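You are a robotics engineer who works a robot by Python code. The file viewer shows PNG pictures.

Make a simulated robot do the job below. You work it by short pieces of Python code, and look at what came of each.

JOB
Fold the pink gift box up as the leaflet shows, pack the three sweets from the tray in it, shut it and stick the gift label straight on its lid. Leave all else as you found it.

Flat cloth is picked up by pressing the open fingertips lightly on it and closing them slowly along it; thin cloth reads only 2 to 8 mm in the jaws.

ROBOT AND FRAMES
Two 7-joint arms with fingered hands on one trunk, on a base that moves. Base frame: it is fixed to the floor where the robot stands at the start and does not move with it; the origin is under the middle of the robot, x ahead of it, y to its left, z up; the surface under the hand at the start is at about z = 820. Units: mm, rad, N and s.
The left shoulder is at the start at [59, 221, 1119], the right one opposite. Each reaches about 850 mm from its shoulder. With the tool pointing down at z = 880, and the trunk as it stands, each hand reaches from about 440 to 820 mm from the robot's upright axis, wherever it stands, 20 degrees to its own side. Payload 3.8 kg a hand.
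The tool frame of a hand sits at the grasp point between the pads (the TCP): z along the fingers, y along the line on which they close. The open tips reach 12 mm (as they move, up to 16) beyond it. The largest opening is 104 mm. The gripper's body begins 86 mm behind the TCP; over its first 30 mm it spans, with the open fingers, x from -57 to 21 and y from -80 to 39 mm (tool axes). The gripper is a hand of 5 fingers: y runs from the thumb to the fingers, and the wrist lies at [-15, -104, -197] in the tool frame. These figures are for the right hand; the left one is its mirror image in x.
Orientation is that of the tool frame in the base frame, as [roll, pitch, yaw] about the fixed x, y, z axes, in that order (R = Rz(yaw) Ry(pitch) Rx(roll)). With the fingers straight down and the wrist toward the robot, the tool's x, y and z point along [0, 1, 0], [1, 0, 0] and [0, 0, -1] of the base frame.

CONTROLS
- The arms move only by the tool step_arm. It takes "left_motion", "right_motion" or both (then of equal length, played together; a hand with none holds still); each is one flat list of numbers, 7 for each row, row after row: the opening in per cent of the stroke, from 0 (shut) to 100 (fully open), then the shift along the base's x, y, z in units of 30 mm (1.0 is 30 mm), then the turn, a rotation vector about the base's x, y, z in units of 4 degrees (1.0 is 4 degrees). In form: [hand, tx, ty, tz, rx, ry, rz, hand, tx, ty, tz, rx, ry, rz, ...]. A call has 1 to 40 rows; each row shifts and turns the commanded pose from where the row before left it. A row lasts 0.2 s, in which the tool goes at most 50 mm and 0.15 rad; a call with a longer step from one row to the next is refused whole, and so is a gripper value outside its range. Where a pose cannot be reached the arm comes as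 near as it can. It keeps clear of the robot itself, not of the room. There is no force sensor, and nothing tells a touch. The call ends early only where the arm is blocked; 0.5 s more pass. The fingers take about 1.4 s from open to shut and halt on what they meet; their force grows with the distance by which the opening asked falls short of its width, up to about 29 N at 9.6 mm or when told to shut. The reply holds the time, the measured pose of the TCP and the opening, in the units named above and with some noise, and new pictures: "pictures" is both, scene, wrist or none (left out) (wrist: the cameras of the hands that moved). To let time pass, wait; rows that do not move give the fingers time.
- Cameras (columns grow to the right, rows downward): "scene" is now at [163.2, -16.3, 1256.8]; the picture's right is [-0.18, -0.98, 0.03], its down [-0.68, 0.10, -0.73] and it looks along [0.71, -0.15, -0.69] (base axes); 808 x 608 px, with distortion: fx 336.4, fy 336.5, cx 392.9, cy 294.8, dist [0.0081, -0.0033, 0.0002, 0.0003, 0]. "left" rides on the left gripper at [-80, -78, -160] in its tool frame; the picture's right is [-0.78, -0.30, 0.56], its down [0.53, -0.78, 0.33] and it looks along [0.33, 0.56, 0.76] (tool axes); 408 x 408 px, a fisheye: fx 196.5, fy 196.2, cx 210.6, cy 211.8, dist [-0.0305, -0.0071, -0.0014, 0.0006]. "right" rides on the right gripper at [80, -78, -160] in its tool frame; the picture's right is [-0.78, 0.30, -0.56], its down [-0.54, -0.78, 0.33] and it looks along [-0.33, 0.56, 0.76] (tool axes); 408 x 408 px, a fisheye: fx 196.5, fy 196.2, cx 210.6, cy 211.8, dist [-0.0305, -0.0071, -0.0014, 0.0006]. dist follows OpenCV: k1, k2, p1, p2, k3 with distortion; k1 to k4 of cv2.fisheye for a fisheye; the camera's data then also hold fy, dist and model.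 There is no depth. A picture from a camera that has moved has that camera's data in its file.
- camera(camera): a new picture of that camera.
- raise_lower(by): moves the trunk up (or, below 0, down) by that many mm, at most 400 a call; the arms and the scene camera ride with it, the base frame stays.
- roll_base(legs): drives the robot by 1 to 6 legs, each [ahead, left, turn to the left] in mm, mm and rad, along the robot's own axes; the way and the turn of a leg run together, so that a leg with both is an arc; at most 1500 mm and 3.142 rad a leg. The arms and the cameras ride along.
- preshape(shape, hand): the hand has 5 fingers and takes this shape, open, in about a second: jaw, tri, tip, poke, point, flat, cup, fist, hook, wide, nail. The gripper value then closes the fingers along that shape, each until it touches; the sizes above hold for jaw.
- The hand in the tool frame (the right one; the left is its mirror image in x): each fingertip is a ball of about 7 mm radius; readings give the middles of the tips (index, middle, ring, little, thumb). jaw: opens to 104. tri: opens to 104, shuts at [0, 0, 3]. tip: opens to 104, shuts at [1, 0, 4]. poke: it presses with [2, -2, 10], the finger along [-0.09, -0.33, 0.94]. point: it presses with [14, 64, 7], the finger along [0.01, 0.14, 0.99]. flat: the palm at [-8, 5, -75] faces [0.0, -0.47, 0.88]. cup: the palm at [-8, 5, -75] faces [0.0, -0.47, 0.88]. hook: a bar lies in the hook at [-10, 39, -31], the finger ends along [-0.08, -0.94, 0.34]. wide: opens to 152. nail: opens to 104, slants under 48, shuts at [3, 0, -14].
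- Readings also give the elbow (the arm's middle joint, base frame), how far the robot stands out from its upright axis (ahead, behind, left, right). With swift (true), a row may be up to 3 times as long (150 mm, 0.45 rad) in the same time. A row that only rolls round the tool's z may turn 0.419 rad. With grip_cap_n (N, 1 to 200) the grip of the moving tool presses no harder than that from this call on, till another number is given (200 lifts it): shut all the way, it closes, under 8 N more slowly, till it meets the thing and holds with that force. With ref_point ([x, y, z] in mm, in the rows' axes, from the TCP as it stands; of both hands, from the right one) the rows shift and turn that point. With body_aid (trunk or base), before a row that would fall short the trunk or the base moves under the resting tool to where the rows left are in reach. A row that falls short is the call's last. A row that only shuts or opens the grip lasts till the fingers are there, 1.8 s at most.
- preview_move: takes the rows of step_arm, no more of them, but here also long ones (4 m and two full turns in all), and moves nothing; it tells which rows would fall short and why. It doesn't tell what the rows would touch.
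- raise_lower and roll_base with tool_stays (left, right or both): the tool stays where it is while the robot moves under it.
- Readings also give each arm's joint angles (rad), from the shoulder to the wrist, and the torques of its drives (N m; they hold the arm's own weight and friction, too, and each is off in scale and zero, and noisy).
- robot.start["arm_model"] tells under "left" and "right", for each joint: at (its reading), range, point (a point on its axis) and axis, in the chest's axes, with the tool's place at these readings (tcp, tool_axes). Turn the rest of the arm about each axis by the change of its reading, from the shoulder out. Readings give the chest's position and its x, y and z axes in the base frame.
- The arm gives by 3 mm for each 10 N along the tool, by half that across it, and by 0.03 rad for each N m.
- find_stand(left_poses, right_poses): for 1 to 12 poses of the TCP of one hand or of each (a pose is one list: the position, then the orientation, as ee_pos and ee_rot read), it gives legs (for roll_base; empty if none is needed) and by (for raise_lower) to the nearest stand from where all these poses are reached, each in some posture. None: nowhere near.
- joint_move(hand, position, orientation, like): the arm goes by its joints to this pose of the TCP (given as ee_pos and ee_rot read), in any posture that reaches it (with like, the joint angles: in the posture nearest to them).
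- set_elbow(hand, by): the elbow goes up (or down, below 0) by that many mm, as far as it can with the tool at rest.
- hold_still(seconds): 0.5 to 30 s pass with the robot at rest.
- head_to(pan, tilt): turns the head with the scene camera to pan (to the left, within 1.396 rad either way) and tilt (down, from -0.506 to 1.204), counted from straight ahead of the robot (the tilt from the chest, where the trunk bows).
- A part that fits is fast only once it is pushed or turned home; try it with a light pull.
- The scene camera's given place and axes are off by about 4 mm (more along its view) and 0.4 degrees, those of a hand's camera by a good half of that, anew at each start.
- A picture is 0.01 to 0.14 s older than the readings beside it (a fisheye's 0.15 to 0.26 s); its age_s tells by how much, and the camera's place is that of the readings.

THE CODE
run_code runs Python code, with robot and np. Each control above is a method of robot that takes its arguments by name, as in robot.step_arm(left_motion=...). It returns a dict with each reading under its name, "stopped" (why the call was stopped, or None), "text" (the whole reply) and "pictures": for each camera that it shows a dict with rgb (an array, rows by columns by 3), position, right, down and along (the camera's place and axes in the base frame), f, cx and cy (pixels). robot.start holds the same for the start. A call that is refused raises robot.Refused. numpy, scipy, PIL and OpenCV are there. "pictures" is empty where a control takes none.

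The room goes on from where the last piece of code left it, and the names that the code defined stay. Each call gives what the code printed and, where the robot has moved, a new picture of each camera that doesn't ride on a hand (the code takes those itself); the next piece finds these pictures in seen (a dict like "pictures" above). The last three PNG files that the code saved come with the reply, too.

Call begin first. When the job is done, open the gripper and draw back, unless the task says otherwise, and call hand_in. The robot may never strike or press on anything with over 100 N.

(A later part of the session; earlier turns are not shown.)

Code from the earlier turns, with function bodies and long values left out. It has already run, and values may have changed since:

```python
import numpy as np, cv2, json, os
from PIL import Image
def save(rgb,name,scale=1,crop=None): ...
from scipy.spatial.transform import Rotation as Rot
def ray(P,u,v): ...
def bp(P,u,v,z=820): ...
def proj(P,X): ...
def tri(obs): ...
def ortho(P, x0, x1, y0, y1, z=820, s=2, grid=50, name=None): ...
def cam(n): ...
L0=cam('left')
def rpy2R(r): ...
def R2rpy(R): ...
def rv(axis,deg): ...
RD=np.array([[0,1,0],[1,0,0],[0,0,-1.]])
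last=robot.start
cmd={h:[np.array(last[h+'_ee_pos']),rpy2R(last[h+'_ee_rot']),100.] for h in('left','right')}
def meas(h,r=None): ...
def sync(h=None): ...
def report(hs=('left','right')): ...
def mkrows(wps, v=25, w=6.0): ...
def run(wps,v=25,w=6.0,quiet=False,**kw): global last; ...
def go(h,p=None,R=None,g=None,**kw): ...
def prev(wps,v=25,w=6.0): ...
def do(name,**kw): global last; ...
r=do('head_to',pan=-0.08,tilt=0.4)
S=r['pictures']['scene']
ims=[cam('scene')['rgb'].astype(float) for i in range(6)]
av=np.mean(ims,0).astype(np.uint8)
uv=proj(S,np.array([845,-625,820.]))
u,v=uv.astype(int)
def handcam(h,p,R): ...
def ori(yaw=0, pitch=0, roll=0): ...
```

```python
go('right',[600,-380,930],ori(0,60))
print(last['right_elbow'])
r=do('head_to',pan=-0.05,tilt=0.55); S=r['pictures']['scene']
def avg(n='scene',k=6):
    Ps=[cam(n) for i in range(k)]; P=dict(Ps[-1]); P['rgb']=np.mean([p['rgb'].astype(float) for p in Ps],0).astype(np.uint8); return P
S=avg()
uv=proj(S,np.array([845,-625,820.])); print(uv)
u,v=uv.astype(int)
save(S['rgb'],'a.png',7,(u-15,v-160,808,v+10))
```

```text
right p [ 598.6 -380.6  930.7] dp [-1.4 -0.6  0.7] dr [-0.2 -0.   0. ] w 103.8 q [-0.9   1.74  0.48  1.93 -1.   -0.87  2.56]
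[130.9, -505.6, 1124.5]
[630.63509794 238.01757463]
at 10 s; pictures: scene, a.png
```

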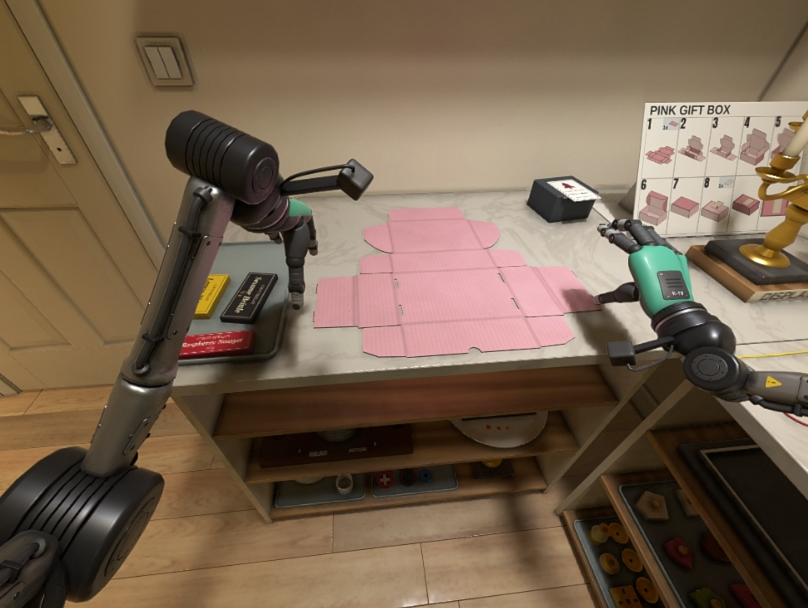

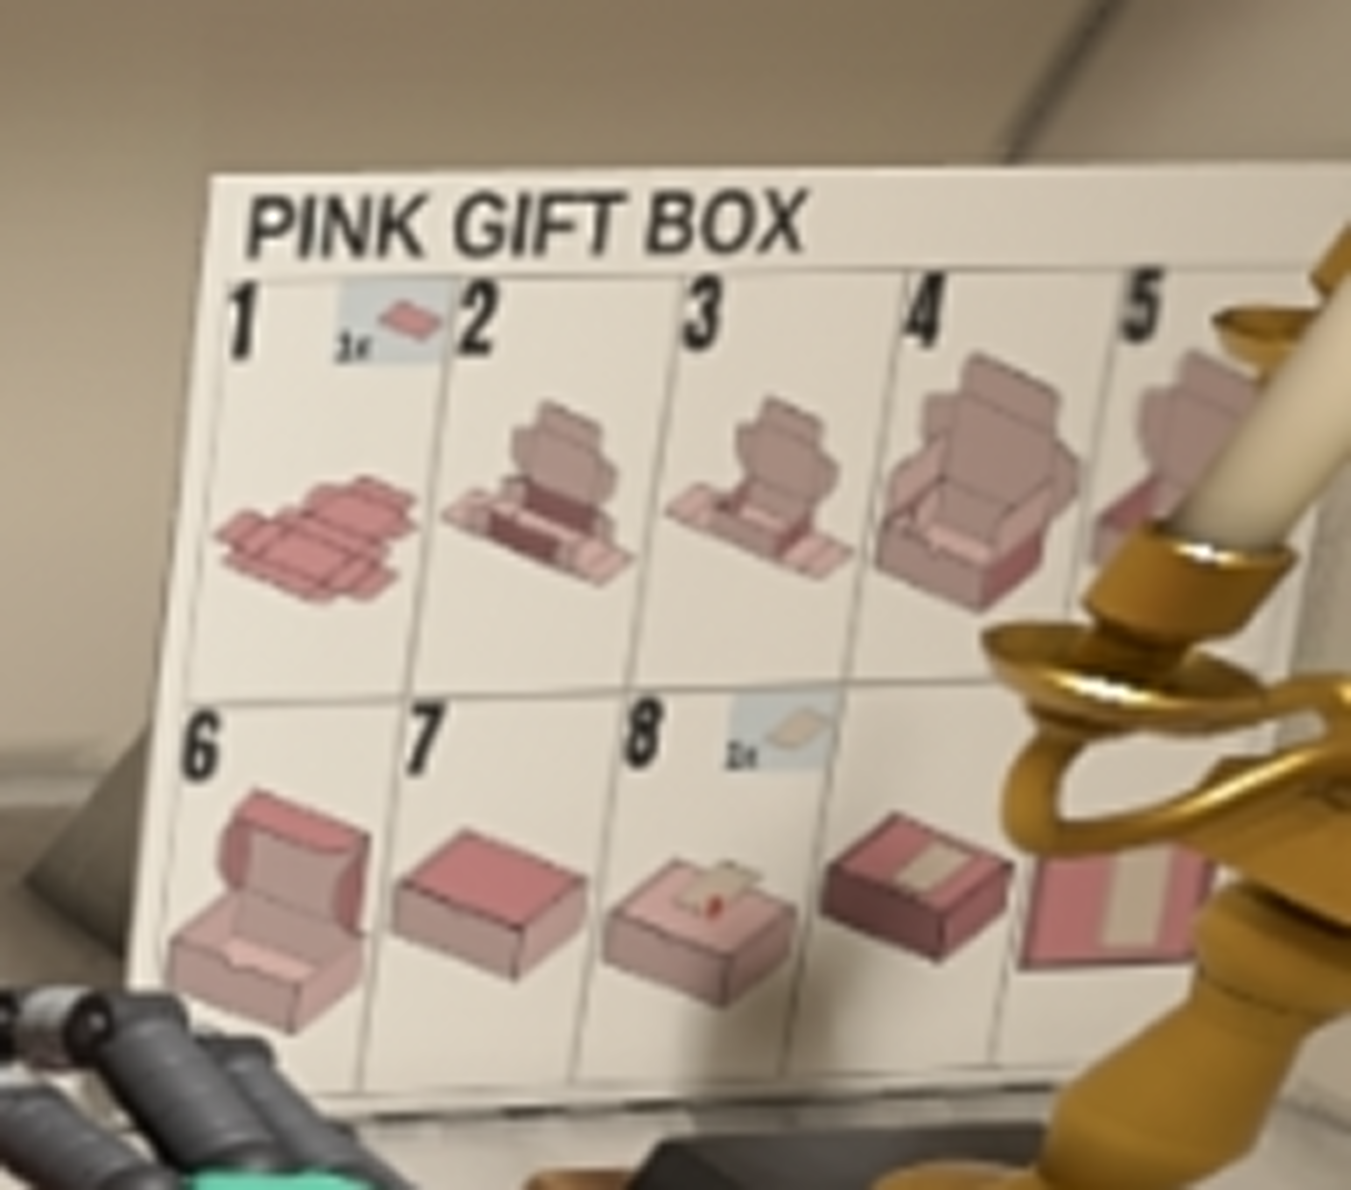

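```python
run({'left':[([520,230,1000],RD,None)],'right':[([560,-330,1020],ori(20,40),None)]})
Rv=rv([0,1,0],20)@ori(80,35)
go('right',[530,-60,1090],Rv)
r=do('head_to',pan=-0.25,tilt=0.4)
def toolview(P,h,ax=(1,2),off=0,rng=((-140,130),(-210,30)),s=1.6,flip=False,label=''):
    p,R=meas(h)
    a=np.arange(rng[0][0],rng[0][1],1/s); b=np.arange(rng[1][0],rng[1][1],1/s)
    A,B=np.meshgrid(a,b); T=np.full(A.shape+(3,),float(off)); T[...,ax[0]]=A;T[...,ax[1]]=B
    uv=proj(P,T@R.T+p).astype(np.float32)
    im=np.ascontiguousarray(cv2.remap(P['rgb'],uv[...,0],uv[...,1],cv2.INTER_CUBIC))
    im=(255*(im/255.)**0.6).astype(np.uint8)
    for x in range(-200,200,20):
        for y in range(-200,200,20):
            c=(int((x-rng[0][0])*s),int((y-rng[1][0])*s))
            cv2.circle(im,c,2 if (x%100==0 and y%100==0) else 0,(0,0,255) if (x and y) else (255,0,0),-1 if (x%100==0 and y%100==0) else 2)
    for t in last[h+'_fingertips']:
        cv2.circle(im,(int((t[ax[0]]-rng[0][0])*s),int((t[ax[1]]-rng[1][0])*s)),2,(255,255,0),-1)
    cv2.putText(im,label,(5,15),0,0.5,(255,0,0),2)
    return im
ims=[];TIPS={}
for sh,gs in [('jaw',[100,40,0]),('nail',[40,15,0]),('poke',[100]),('point',[100]),('flat',[100]),('hook',[100]),('tip',[0]),('tri',[0])]:
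    do('preshape',shape=sh,hand='right'); cmd['right'][2]=100
    for g in gs:
        go('right',g=g,quiet=True); do('hold_still',seconds=0.5)
        print(sh,g,last['right_gripper_width'],last['right_fingertips'])
        ims.append(toolview(cam('scene'),'right',label=f'{sh} {g}'))
Image.fromarray(np.vstack([np.hstack(ims[0:3]),np.hstack(ims[3:6])])).save('a.png')
Image.fromarray(np.vstack([np.hstack(ims[6:9]),np.hstack(ims[9:12])])).save('b.png')
```

```text
left p [ 519.4  229.9 1002.6] dp [-0.6 -0.1  2.6] dr [-0.1 -0.3  0. ] w 103.9 q [ 0.86  0.48 -0.16  2.08  0.53 -1.99  0.4 ]
right p [ 559.9 -329.7 1019.5] dp [-0.1  0.3 -0.5] dr [-0.3 -0.1  0. ] w 103.8 q [-1.18  1.46  1.33  2.08  1.32 -0.22  0.22]
right p [ 529.   -59.8 1090.6] dp [-1.   0.2  0.6] dr [-0.2 -0.3  0.2] w 103.8 q [-1.12  2.27  1.38  1.5   2.85 -0.96 -0.89]
jaw 100 103.8 [[5.5, 58.5, 3.1], [-11.2, 58.4, 4.0], [-28.0, 60.0, -0.6], [-43.0, 56.9, -18.7], [0.6, -59.3, 2.3]]
jaw 40 42.0 [[5.8, 28.2, 4.0], [-10.5, 29.3, 4.0], [-27.2, 29.7, 0.3], [-41.9, 30.3, -11.7], [0.4, -29.2, 3.4]]
jaw 0 0.1 [[6.0, 3.5, 4.3], [-10.6, 2.3, 3.0], [-27.0, 3.6, 0.2], [-42.9, 6.2, -12.4], [-1.9, -0.5, 0.4]]
nail 40 41.9 [[0.8, 28.3, -14.1], [-8.5, -3.8, -46.5], [-24.9, -7.7, -55.1], [-36.1, -8.5, -62.0], [1.1, -28.8, -15.0]]
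nail 15 15.5 [[3.0, 14.5, -13.3], [-9.4, -4.0, -46.6], [-25.6, -7.1, -54.6], [-36.1, -8.5, -62.0], [2.5, -15.9, -14.6]]
nail 0 0.1 [[3.9, 3.2, -13.8], [-8.3, -4.5, -52.9], [-24.3, -7.5, -60.4], [-35.8, -8.1, -65.3], [2.5, -6.1, -15.0]]
poke 100 0.1 [[1.2, 0.3, 2.9], [-8.6, -3.8, -46.9], [-24.9, -6.9, -55.1], [-37.1, -8.7, -61.2], [6.2, -2.7, -40.4]]
point 100 0.1 [[12.8, 58.6, 3.4], [-10.0, -7.2, -56.9], [-25.7, -9.9, -62.9], [-37.1, -10.3, -67.2], [18.4, 31.0, -26.4]]
flat 100 0.1 [[10.6, 93.1, -20.7], [-10.5, 106.2, -19.5], [-33.4, 96.9, -25.1], [-54.9, 74.8, -36.3], [40.7, 57.3, -46.3]]
hook 100 39.8 [[8.6, 33.6, -15.9], [-10.2, 36.1, -9.5], [-28.6, 31.6, -15.7], [-47.7, 21.2, -30.3], [50.2, 47.9, -41.8]]
tip 0 65.4 [[0.3, 43.8, 6.0], [-8.0, -3.5, -47.4], [-24.6, -7.4, -55.7], [-36.0, -8.8, -61.9], [0.6, -19.6, 2.1]]
tri 0 13.9 [[8.7, 42.2, 4.5], [-9.1, 4.1, 4.9], [-25.1, -7.6, -54.9], [-36.0, -8.8, -61.9], [0.7, -5.0, 2.7]]
at 54 s; pictures: scene, a.png, b.png
```

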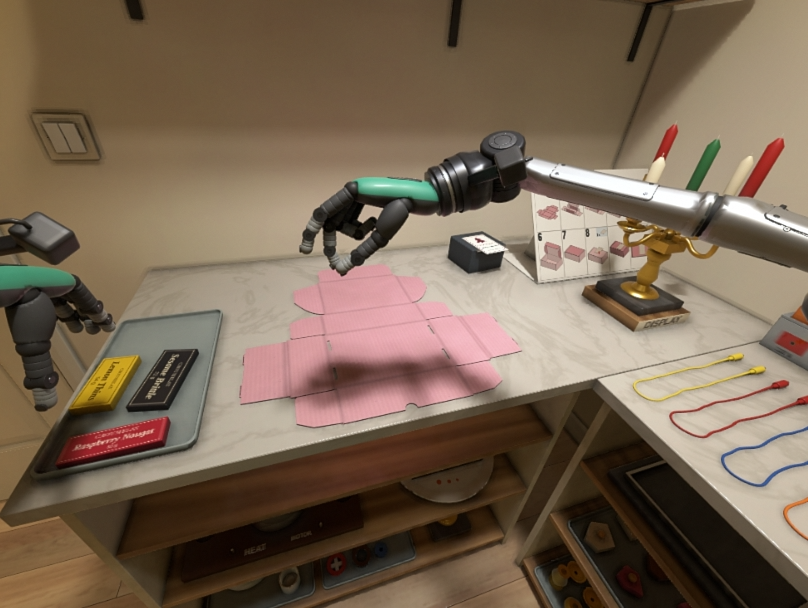

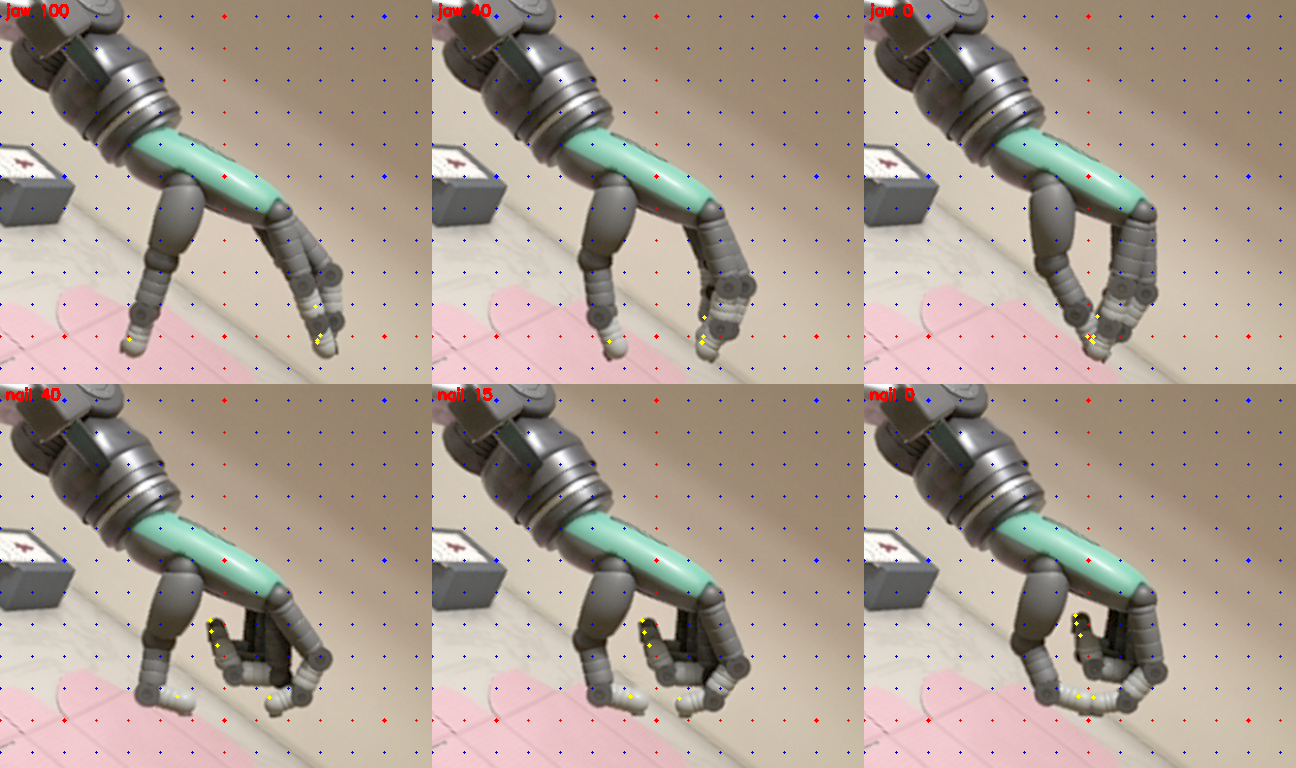

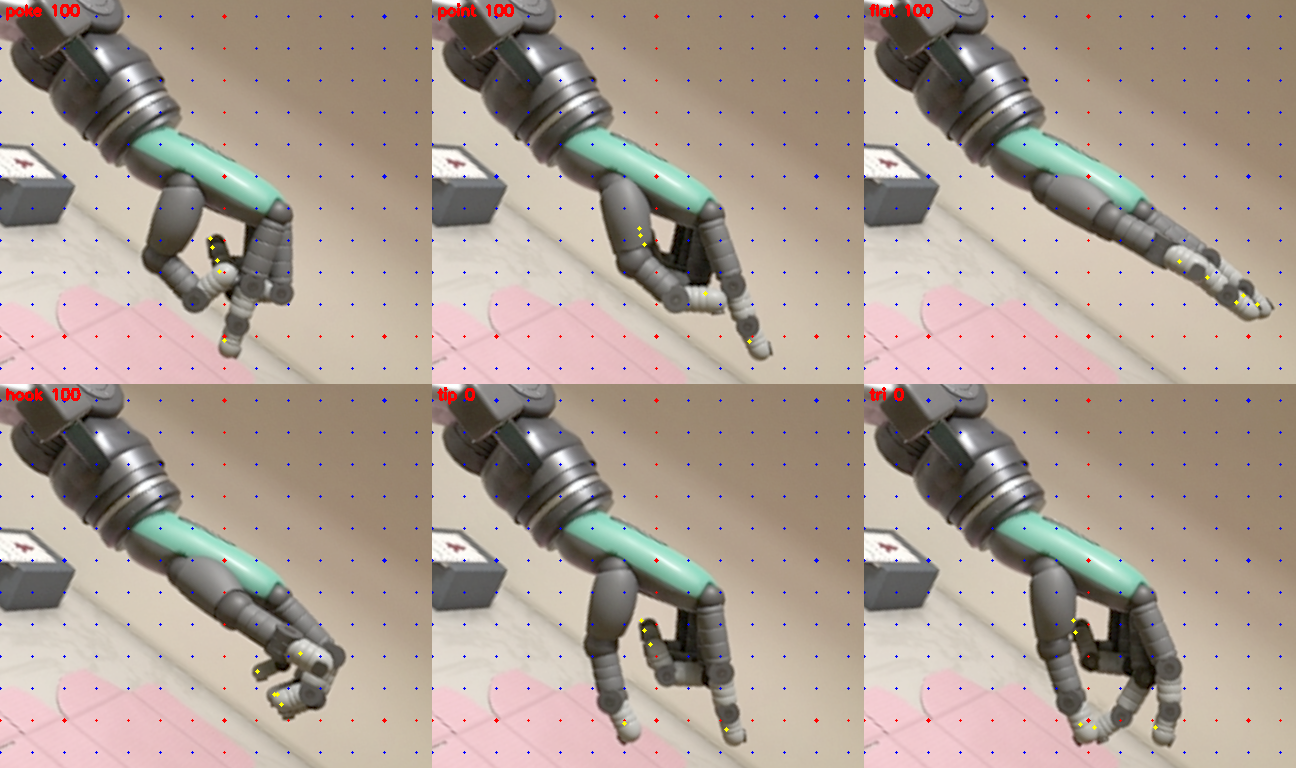

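```python
for sh in ['jaw','tri','tip']:
    do('preshape',shape=sh,hand='right'); cmd['right'][2]=100
    print(sh,last['right_fingertips'])
    go('right',g=0,quiet=True); do('hold_still',seconds=0.5)
    print(sh,last['right_gripper_width'],last['right_fingertips'])
do('preshape',shape='jaw',hand='right'); cmd['right'][2]=100
go('right',[520,-230,1020],ori(30,10))
print(last['right_elbow'])
go('left',[520,200,1020],ori(-30,10))
r=do('roll_base',legs=[[20,-160,0.045]]); sync()
print(r['text'])
r=do('head_to',pan=0,tilt=0.6)
```

```text
jaw [[6.3, 57.6, 2.8], [-11.8, 58.3, 4.6], [-27.4, 53.4, 0.4], [-43.1, 48.7, -15.3], [-0.3, -57.5, 2.1]]
jaw 0.0 [[6.0, 4.2, 4.1], [-7.7, 2.2, 3.5], [-27.2, 3.5, -0.6], [-43.3, 40.1, -11.6], [-0.5, -0.2, 1.0]]
tri [[8.6, 55.1, 3.0], [-8.8, 55.4, 5.3], [-25.0, -9.1, -52.0], [-35.4, -9.1, -56.2], [-0.6, -52.9, 3.1]]
tri 0.0 [[8.0, 2.1, 4.3], [-9.1, 0.2, 2.3], [-24.2, -7.3, -62.1], [-35.9, -7.7, -67.7], [0.2, -2.5, 0.8]]
tip [[0.6, 56.8, 2.8], [-8.8, -4.5, -46.5], [-26.4, -7.2, -55.7], [-37.6, -8.8, -62.5], [0.2, -54.3, 2.9]]
tip 21.6 [[-0.6, 20.4, 3.6], [-8.2, -3.6, -46.8], [-25.0, -6.7, -55.5], [-36.1, -8.6, -61.2], [0.2, -14.8, 2.8]]
right p [ 519.5 -230.3 1020.1] dp [-0.5 -0.3  0.1] dr [ 0.4 -0.2  0. ] w 97.2 q [-0.49  1.84  0.8   2.07  1.66 -0.76  0.23]
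[140.2, -495.9, 1187.2]
left p [ 520.1  199.2 1021. ] dp [ 0.1 -0.8  1. ] dr [ 0.1  0.  -0.2] w 103.9 q [ 0.83  0.66 -0.13  2.09  1.   -1.65  0.09]
clock: 79.8
left_ee_pos: [533.1, 64.3, 1021.3]
left_ee_rot: [2.967, 0.002, 1.089]
left_gripper_width: 103.9
left_shape: jaw
left_fingertips: [[-5.8, 58.8, 2.6], [11.1, 59.6, 4.4], [27.6, 60.4, -0.6], [42.9, 56.6, -18.5], [0.2, -59.7, 2.2]]
left_joint angles: [0.827, 0.656, -0.127, 2.091, 0.998, -1.653, 0.096]
left_joint torques: [11.33, 2.89, 4.21, 2.73, 0.08, 1.05, 0.04]
left_elbow: [226.8, 245.6, 948.8]
right_ee_pos: [554.0, -366.2, 1021.4]
right_ee_rot: [2.963, -0.002, 2.144]
right_gripper_width: 97.2
right_shape: jaw
right_fingertips: [[6.0, 56.9, 3.0], [-11.3, 59.1, 4.1], [-26.3, 59.1, 0.5], [-43.3, 57.8, -18.8], [-0.2, -58.6, 2.3]]
right_joint angles: [-0.476, 1.843, 0.808, 2.066, 1.665, -0.775, 0.222]
right_joint torques: [9.69, 6.47, 8.19, -0.42, -0.41, 0.78, 0.11]
right_elbow: [180.8, -649.7, 1183.3]
trunk travel left (down, up): [-198.0, 258.0]
robot x, y, heading: [19.3, -159.6, 0.037]
stands out: [598.0, 340.0, 473.0, 570.0]
chest position: [44.3, -157.9, 1124.5]
chest axes: [[0.9836, 0.045, -0.1745], [-0.0459, 0.9989, -0.0007], [0.1743, 0.0087, 0.9847]]
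head pan, tilt: [-0.248, 0.401]
at 81 s; pictures: scene
```

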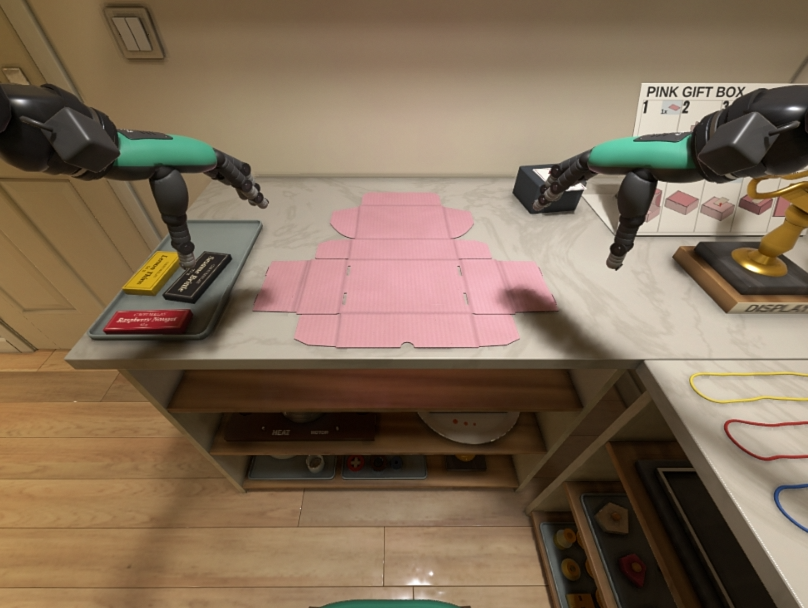

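```python
go('right',[600,-400,930],ori(10,55))
print(last['right_elbow'])
r=do('head_to',pan=-1.0,tilt=0.5); SA=r['pictures']['scene']
save(SA['rgb'],'a.png',1.3)
r=do('head_to',pan=0.05,tilt=0.5); S=avg()
uv=proj(S,np.array([845,-625,820.])); print(uv)
u,v=uv.astype(int)
save(S['rgb'],'b.png',5,(u-15,v-190,808,v+10))
```

```text
right p [ 599. -399.  930.] dp [-1.  1.  0.] dr [0.3 0.1 0.2] w 97.2 q [-0.94  1.79  0.54  2.18 -0.82 -0.89  2.32]
[189.5, -653.7, 1129.7]
[639.32778331 278.25986349]
at 91 s; pictures: scene, a.png, b.png
```

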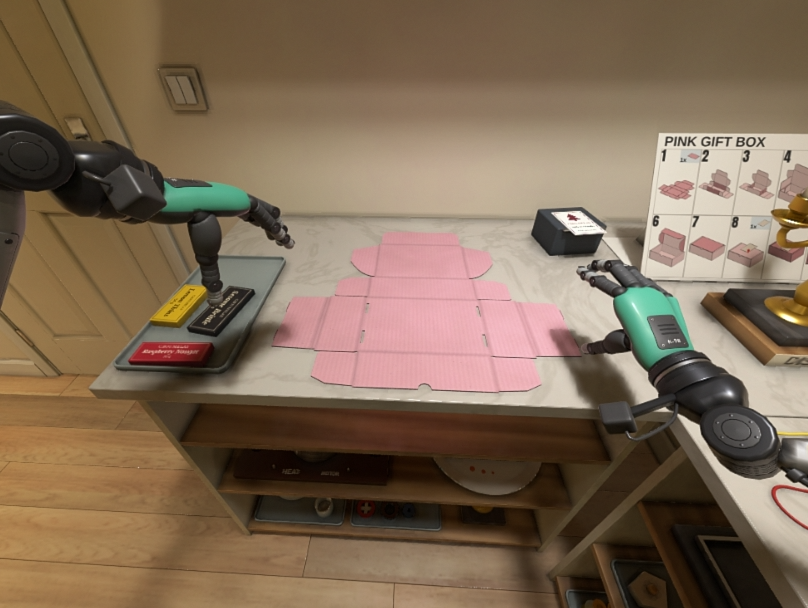

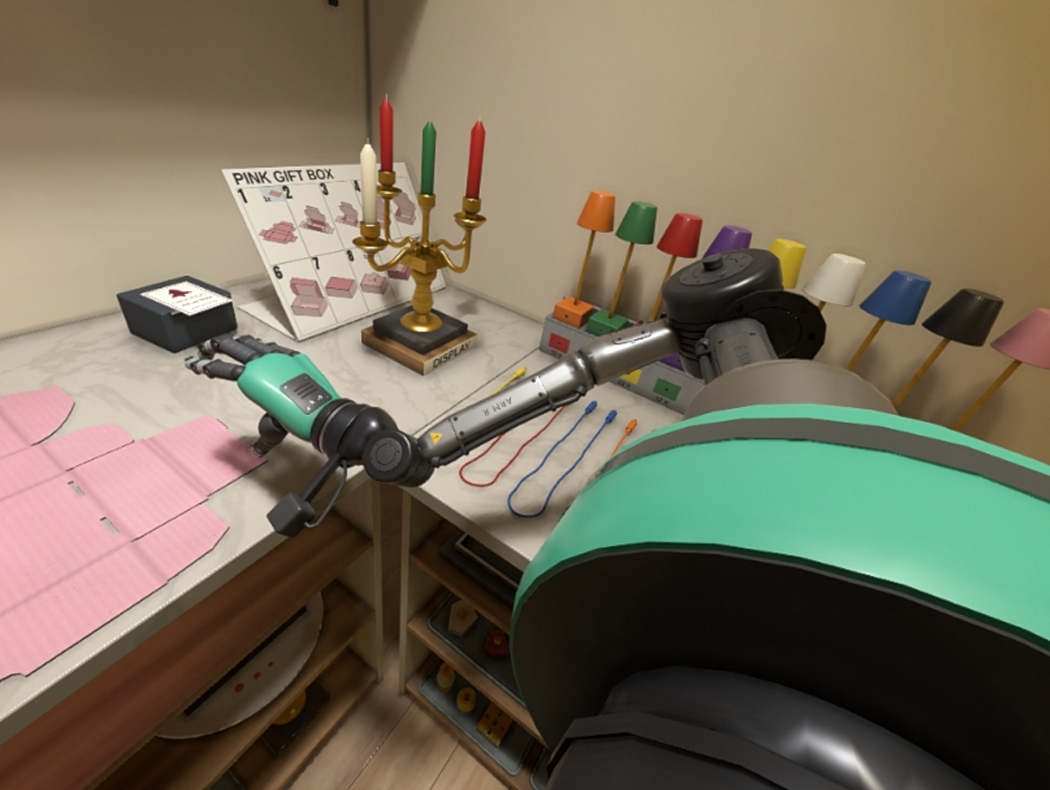

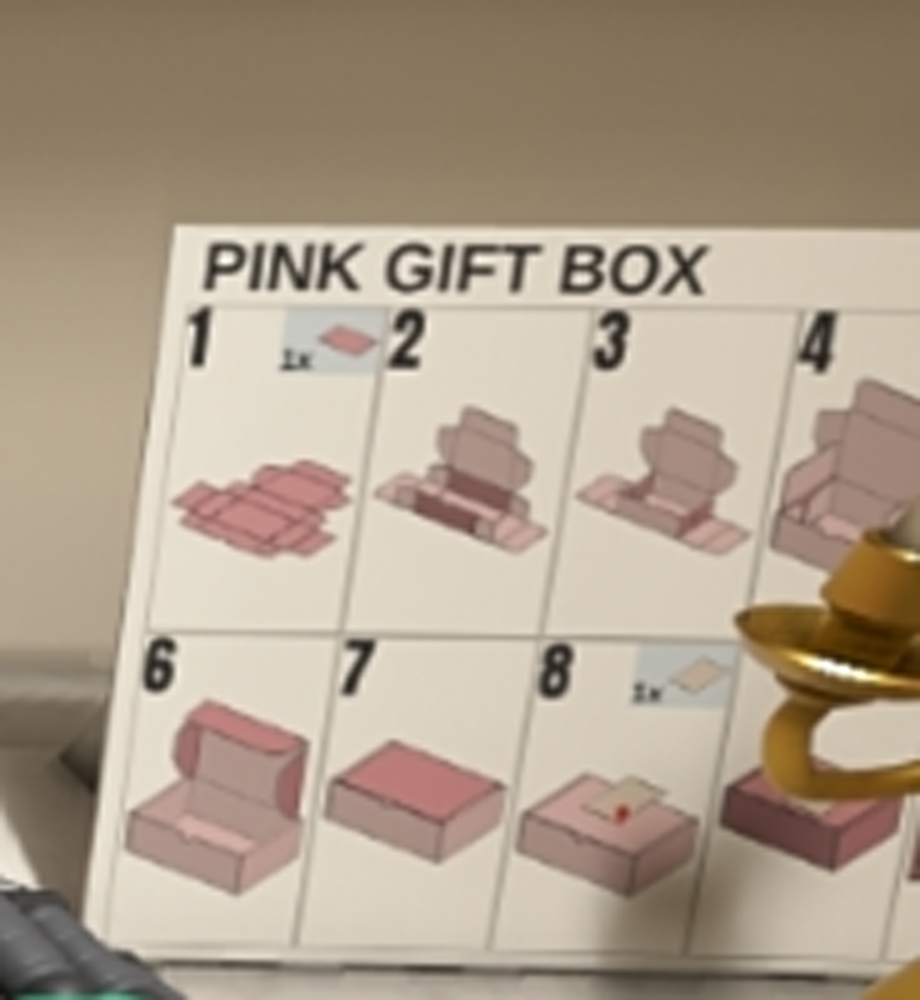

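```python
VIEWS=[]
def grab(n):
    do('hold_still',seconds=0.5); P=avg(n,3); P['name']=n; VIEWS.append(P); return P
go('left',[520,230,1000],ori(0,20),quiet=True)
for pan,tilt in [(0,0.6),(0.35,0.8),(-0.35,0.45),(0,0.3),(-0.3,0.9)]:
    do('head_to',pan=pan,tilt=tilt); grab('scene')
do('head_to',pan=0,tilt=0.6)
for p,R in [([620,-330,930],ori(20,25)),([640,-260,900],ori(40,5)),([660,-200,900],ori(80,10)),([760,-280,930],ori(60,20)),([650,-250,1000],ori(30,-10)),([600,-230,880],ori(20,30))]:
    go('right',p,R); grab('right')
go('right',[560,-430,960],ori(20,25))
for p,R in [([620,20,930],ori(-20,25)),([640,-50,900],ori(-40,5)),([660,-110,900],ori(-80,10)),([760,-30,930],ori(-60,20)),([650,-60,1000],ori(-30,-5)),([600,-80,880],ori(-20,30))]:
    go('left',p,R); grab('left')
go('left',[560,130,960],ori(-20,25))
ims=[ortho(P,470,1050,-450,150,z=822,s=0.42,grid=0) for P in VIEWS]+[np.zeros_like(ortho(VIEWS[0],470,1050,-450,150,z=822,s=0.42,grid=0))]
Image.fromarray(np.vstack([np.hstack(ims[i*6:i*6+6]) for i in range(3)])).save('a.png')
```

```text
right p [ 620.3 -328.8  928.1] dp [ 0.3  1.2 -1.9] dr [ 0.3  0.  -0.2] w 97.2 q [-0.56  2.25  0.4   2.07  0.15 -0.43  1.96]
right p [ 640.2 -258.4  898.3] dp [ 0.2  1.6 -1.7] dr [-0.   0.3  0.1] w 97.2 q [-0.86  2.47  0.75  1.65  1.9  -0.39  0.12]
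right p [ 654.1 -211.9  899.5] dp [ -5.9 -11.9  -0.5] dr [-1.1  0.5 -8.1] w 97.2 q [-1.16  2.56  1.05  1.25  2.6  -0.72 -1.05]
right p [ 730.8 -273.8  922.1] dp [-29.2   6.2  -7.9] dr [-2.9  2.6 -3.4] w 97.2 q [-1.18  2.56  0.99  1.03  2.84 -0.65 -1.13]
right p [ 620.8 -241.1  992.9] dp [-29.2   8.9  -7.1] dr [-2.5  2.7 -3.4] w 97.2 q [-0.93  2.56  1.18  1.46  1.79 -1.13  0.42]
right p [ 570.6 -221.8  874.5] dp [-29.4   8.2  -5.5] dr [ 0.3  3.5 -3.3] w 97.2 q [-1.11  2.31  0.9   2.18  0.13 -0.94  1.88]
right p [ 531.3 -420.8  954.6] dp [-28.7   9.2  -5.4] dr [-0.1  3.7 -3.4] w 97.2 q [-0.26  1.28  0.47  2.33  0.97 -0.81  0.51]
left p [621.2  20.6 930.5] dp [1.2 0.6 0.5] dr [ 0.3 -0.   0.4] w 103.9 q [ 0.59  0.47 -0.24  1.98  0.57 -1.14  0.08]
left p [641.3 -50.3 899.8] dp [ 1.3 -0.3 -0.2] dr [ 0.4  0.1 -0.2] w 103.9 q [ 0.98  0.34 -0.48  1.54  0.82 -1.4  -0.2 ]
left p [ 659.9 -109.5  901.2] dp [-0.1  0.5  1.2] dr [0.  0.2 0.2] w 103.9 q [ 1.24  0.13 -0.49  0.93  1.24 -1.48 -1.03]
left p [760.3 -30.  929.9] dp [ 0.3  0.  -0.1] dr [-0.1  0.1 -0.2] w 103.9 q [ 1.54  0.1  -0.33  0.28  1.27 -1.22 -1.24]
left p [651.1 -60.3 998.5] dp [ 1.1 -0.3 -1.5] dr [ 0.1 -0.1  0.3] w 103.9 q [ 1.33  0.25 -0.6   1.35  0.8  -1.66  0.06]
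left p [601.6 -81.  880.6] dp [ 1.6 -1.   0.6] dr [ 0.3 -0.2 -0. ] w 103.9 q [ 0.56  0.48 -0.57  2.02  0.22 -0.92  0.44]
left p [560.6 129.3 959.8] dp [ 0.6 -0.7 -0.2] dr [-0.1  0.2 -0.1] w 103.9 q [ 0.33  1.13 -0.04  2.12  1.08 -0.83  0.18]
at 148 s; pictures: scene, a.png
```

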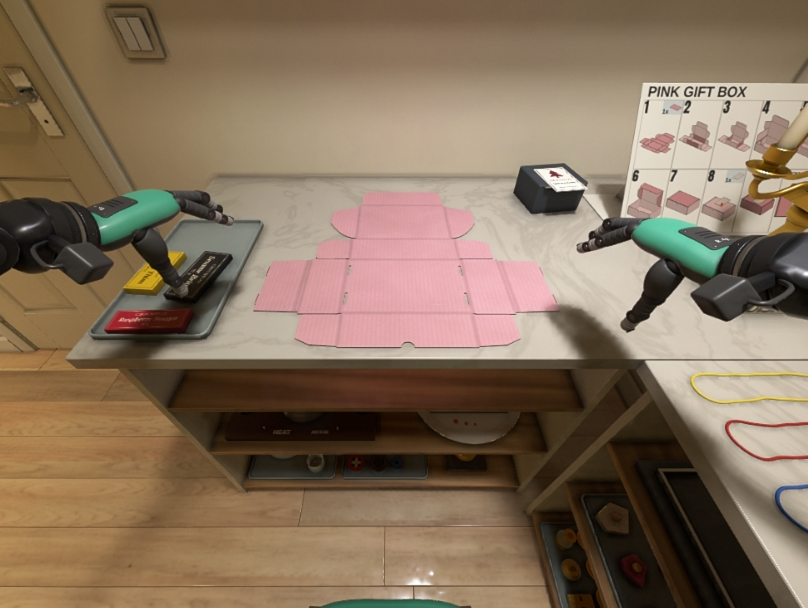

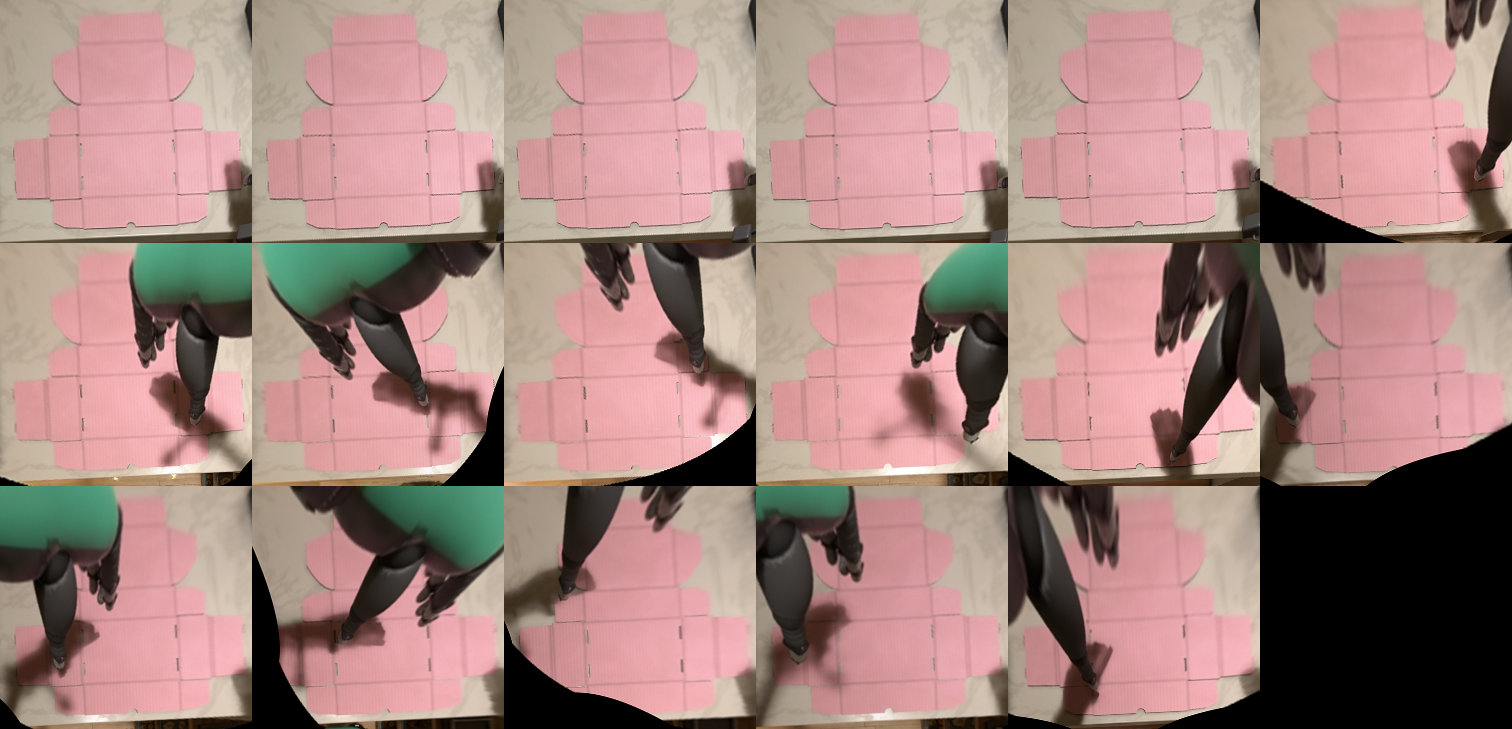

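```python
sync()
from scipy.optimize import least_squares
def pink(im):
    im=im.astype(np.float32)+3
    return np.clip(((im[...,0]+im[...,2])/2-im[...,1])/((im.sum(-1))/3),0,0.16)
X0,X1,Y0,Y1=470,1050,-460,160
def corr(P,c):
    Q=dict(P); B=np.stack([P['right'],P['down'],P['along']],1)
    U,_,Vt=np.linalg.svd(B); B=U@Vt
    Q['position']=P['position']+B@c[:3]; B2=B@Rot.from_rotvec(c[3:]/1000).as_matrix()
    Q['right'],Q['down'],Q['along']=B2.T; return Q
CAL={n:np.zeros(6) for n in('scene','left','right')}; ZB=822.
for it in range(3):
    O=[ortho(corr(P,CAL[P['name']]),X0,X1,Y0,Y1,z=ZB,s=1,grid=0) for P in VIEWS]
    ref=cv2.GaussianBlur(pink(O[0]),(0,0),1.5)
    if it==0:
        pts=cv2.goodFeaturesToTrack(ref,50,0.05,18,blockSize=7)[:,0].astype(int)
        pts=[p for p in pts if 32<p[0]<ref.shape[1]-32 and 32<p[1]<ref.shape[0]-32]
    obs=[]; H=14;Sr=12 if it==0 else 6
    for i,P in enumerate(VIEWS):
        Q=corr(P,CAL[P['name']]); im=cv2.GaussianBlur(pink(O[i]),(0,0),1.2); br=O[i].mean(-1)
        for j,(u,v) in enumerate(pts):
            T=ref[v-H:v+H+1,u-H:u+H+1]; W=im[v-H-Sr:v+H+Sr+1,u-H-Sr:u+H+Sr+1]
            m=cv2.matchTemplate(W,T,cv2.TM_CCOEFF_NORMED); _,mx,_,(a,b)=cv2.minMaxLoc(m)
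            if mx<0.88 or a in(0,2*Sr) or b in (0,2*Sr): continue
            if np.percentile(br[v+b-Sr-H:v+b-Sr+H,u+a-Sr-H:u+a-Sr+H],10)<85: continue
            da=0.5*(m[b,a-1]-m[b,a+1])/(m[b,a-1]-2*mx+m[b,a+1]); db=0.5*(m[b-1,a]-m[b+1,a])/(m[b-1,a]-2*mx+m[b+1,a])
            Xw=np.array([X1-(v+b+db-Sr),Y1-(u+a+da-Sr),ZB]); obs.append((i,j,*proj(Q,Xw)))
    obs=np.array(obs); F0=np.array([[X1-v,Y1-u] for u,v in pts],float)
    names=['scene','left','right']
    def res(x):
        F=np.c_[x[19:].reshape(-1,2),np.full(len(pts),x[18])]; out=[]
        for i,P in enumerate(VIEWS):
            o=obs[obs[:,0]==i]; k=names.index(P['name'])
            out.append((proj(corr(P,x[6*k:6*k+6]),F[o[:,1].astype(int)])-o[:,2:]).ravel()/0.6)
        pr=np.array([4,4,6,7,7,7]+[2.5,2.5,3.5,4.5,4.5,4.5]*2)
        return np.concatenate(out+[x[:18]/pr,(x[19:]-F0.ravel())/30])
    s=least_squares(res,np.r_[np.concatenate([CAL[n] for n in names]),ZB,F0.ravel()],loss='soft_l1')
    for k,n in enumerate(names): CAL[n]=s.x[6*k:6*k+6]
    ZB=s.x[18]; print(len(pts),len(obs),np.bincount(obs[:,0].astype(int)),'rms px',np.sqrt(np.mean(s.fun[:2*len(obs)]**2))*0.6,ZB)
print({n:c.round(1) for n,c in CAL.items()})
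# per-view mean residual on the plane
F=np.c_[s.x[19:].reshape(-1,2),np.full(len(pts),ZB)]
for i,P in enumerate(VIEWS):
    o=obs[obs[:,0]==i]; Q=corr(P,CAL[P['name']])
    print(P['name'],np.median([bp(Q,u,v,ZB)-F[int(j)] for _,j,u,v in o],0).round(1)[:2],end='; ')
```

```text
35 440 [33 33 33 33 33 26 24 24 22 21 19 23 24 21 21 26 24] rms px 0.4196605553590866 821.6844601974469
35 440 [33 33 33 33 33 24 24 24 23 21 20 23 24 21 22 26 23] rms px 0.4163460769698962 821.6528164530253
35 439 [33 33 33 33 32 23 24 24 23 21 22 22 24 21 22 26 23] rms px 0.4278425758502959 821.7469273721335
{'scene': array([ 2.5, -1.7,  3.4, -2. ,  2.9, -2. ]), 'left': array([ 0.3, -0.9,  3.5, -2. ,  2.2,  3.3]), 'right': array([-1.7,  2. ,  1.2, -2.4, -2.3,  0. ])}
scene [-0. -0.]; scene [ 0.  -0.2]; scene [-0.   0.1]; scene [ 0.1 -0.1]; scene [-0.3  0.1]; right [-0.1  0.7]; right [ 1.  -0.7]; right [-0.2 -0.2]; right [-0.1 -0.6]; right [-0.1 -0.6]; right [0.4 0.9]; left [-0.6  1.4]; left [-0.1  0.5]; left [-0.4 -0.6]; left [-0.5 -0.4]; left [ 0.3 -0.3]; left [ 0.  -0.4];
at 148 s; pictures: none, as the robot has not moved
```

```python
_cam=cam
def cam(n):
    P=corr(robot.camera(camera=n)['pictures'][n],CAL[n]); P['name']=n; return P
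def orthoF(P,pose,x0,x1,y0,y1,z=821.7,s=2,grid=20):
    xs=x1-np.arange(int((x1-x0)*s))/s; ys=y1-np.arange(int((y1-y0)*s))/s
    X,Y=np.meshgrid(xs,ys,indexing='ij'); c,sn=np.cos(pose[2]),np.sin(pose[2])
    uv=proj(P,np.stack([pose[0]+c*X-sn*Y,pose[1]+sn*X+c*Y,np.full_like(X,z)],-1)).astype(np.float32)
    return np.ascontiguousarray(cv2.remap(P['rgb'],uv[...,0],uv[...,1],cv2.INTER_CUBIC))
def addgrid(im,x0,x1,y0,y1,s,grid=20):
    for x in range(int(np.ceil(x0/grid)*grid),int(x1),grid):
        for y in range(int(np.ceil(y0/grid)*grid),int(y1),grid):
            cv2.circle(im,(int(round((y1-y)*s)),int(round((x1-x)*s))),1,(0,0,255),-1)
        cv2.putText(im,str(x),(2,int((x1-x)*s)+4),0,0.4,(0,0,255),1)
    for y in range(int(np.ceil(y0/grid)*grid),int(y1),grid):
        cv2.putText(im,str(y),(int((y1-y)*s)-12,12),0,0.35,(0,0,255),1)
    return im
CV=[corr(P,CAL[P['name']]) for P in VIEWS]
pose=[662,-158,np.radians(2.7)]
im=np.mean([orthoF(P,pose,-170,380,-290,290,s=2.2) for P in CV[:5]],0).astype(np.uint8)
Image.fromarray(addgrid(im.copy(),-170,380,-290,290,2.2)).save('a.png')
g=np.mean([orthoF(P,pose,-170,380,-290,290,s=4) for P in CV[:5]],0)
from scipy.signal import find_peaks
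from scipy.ndimage import gaussian_filter1d as gf
def prof_y(xa,xb):
    a=g[int((380-xb)*4):int((380-xa)*4)].mean(0); l=gf(a.mean(1),3); pk=find_peaks(-l,prominence=4)[0]
    p=pink(a[None])[0]; e=np.where(np.diff((p>0.06).astype(int))!=0)[0]
    print('x',xa,xb,'dark y',290-pk/4,'edges',290-e/4)
def prof_x(ya,yb):
    a=g[:,int((290-yb)*4):int((290-ya)*4)].mean(1); l=gf(a.mean(1),3); pk=find_peaks(-l,prominence=4)[0]
    p=pink(a[None])[0]; e=np.where(np.diff((p>0.06).astype(int))!=0)[0]
    print('y',ya,yb,'dark x',380-pk/4,'edges',380-e/4)
for a,b in [(-120,-90),(-50,-30),(-15,15),(30,50),(90,120),(220,260),(310,340)]: prof_y(a,b)
for a,b in [(-250,-220),(-170,-130),(-110,-107),(-90,-60),(-3,3),(60,90),(107,110),(130,170),(220,250)]: prof_x(a,b)
```

```text
x -120 -90 dark y [ 182.25  112.5    36.25   21.    -48.25  -71.25 -112.75 -196.75] edges [ 183.   -182.75]
x -50 -30 dark y [ 269.    195.75  188.75  165.75  111.5    87.5    72.25   64.75   56.75
   34.    -27.5   -43.    -65.5  -111.25 -188.   -195.   -238.5  -268.5 ] edges [ 270.25  111.    108.   -107.5  -110.25 -270.25]
x -15 15 dark y [ 266.5   195.75  188.75  116.      3.25   -4.75  -19.75  -73.25 -115.5
 -188.25 -195.   -259.25] edges [ 267.5 -267. ]
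x 30 50 dark y [ 269.    195.25  189.    111.5    11.25 -110.75 -187.75 -195.5  -214.
 -268.25 -276.  ] edges [ 270.25  110.75  108.5  -108.   -109.5  -269.5 ]
x 90 120 dark y [ 183.    112.75 -111.25 -212.25 -237.5  -263.25] edges [ 183.5  -182.25]
x 220 260 dark y [ 271.25  104.5  -103.5 ] edges [ 169.5  -168.25]
x 310 340 dark y [ 121.75 -110.5  -202.  ] edges [ 101.25 -100.  ]
y -250 -220 dark x [ 355.5   328.75  264.25  -73.25 -141.75] edges [ 68.   -73.75]
y -170 -130 dark x [ 340.5   265.75   74.     42.5   -78.5  -145.75] edges [ 267.5   173.    140.25 -145.5 ]
y -110 -107 dark x [ 369.75  318.5   275.5   145.25  125.75   71.75   50.75   37.    -27.5
  -48.5   -76.   -150.  ] edges [ 281.75   45.5    29.75  -31.25  -53.   -150.5 ]
y -90 -60 dark x [ 351.    287.75  144.25   71.75  -76.   -150.  ] edges [ 356.25 -150.5 ]
y -3 3 dark x [ 350.5   287.75  144.     71.5   -75.75 -139.5 ] edges [ 356.5  -140.25]
y 60 90 dark x [ 365.25  288.    144.     72.    -75.75 -150.  ] edges [ 356.25 -150.5 ]
y 107 110 dark x [ 355.25  326.5   145.5    72.     50.75   39.75  -27.    -36.25  -75.75
 -150.  ] edges [ 282.75   46.25   27.75  -30.25  -52.75 -150.5 ]
y 130 170 dark x [ 158.25   74.25  -64.5   -78.25 -145.75] edges [ 268.5   171.25  141.   -145.25]
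y 220 250 dark x [ 113.     65.25  -72.5  -134.  ] edges [ 68.5 -73. ]
at 148 s; pictures: a.png
```

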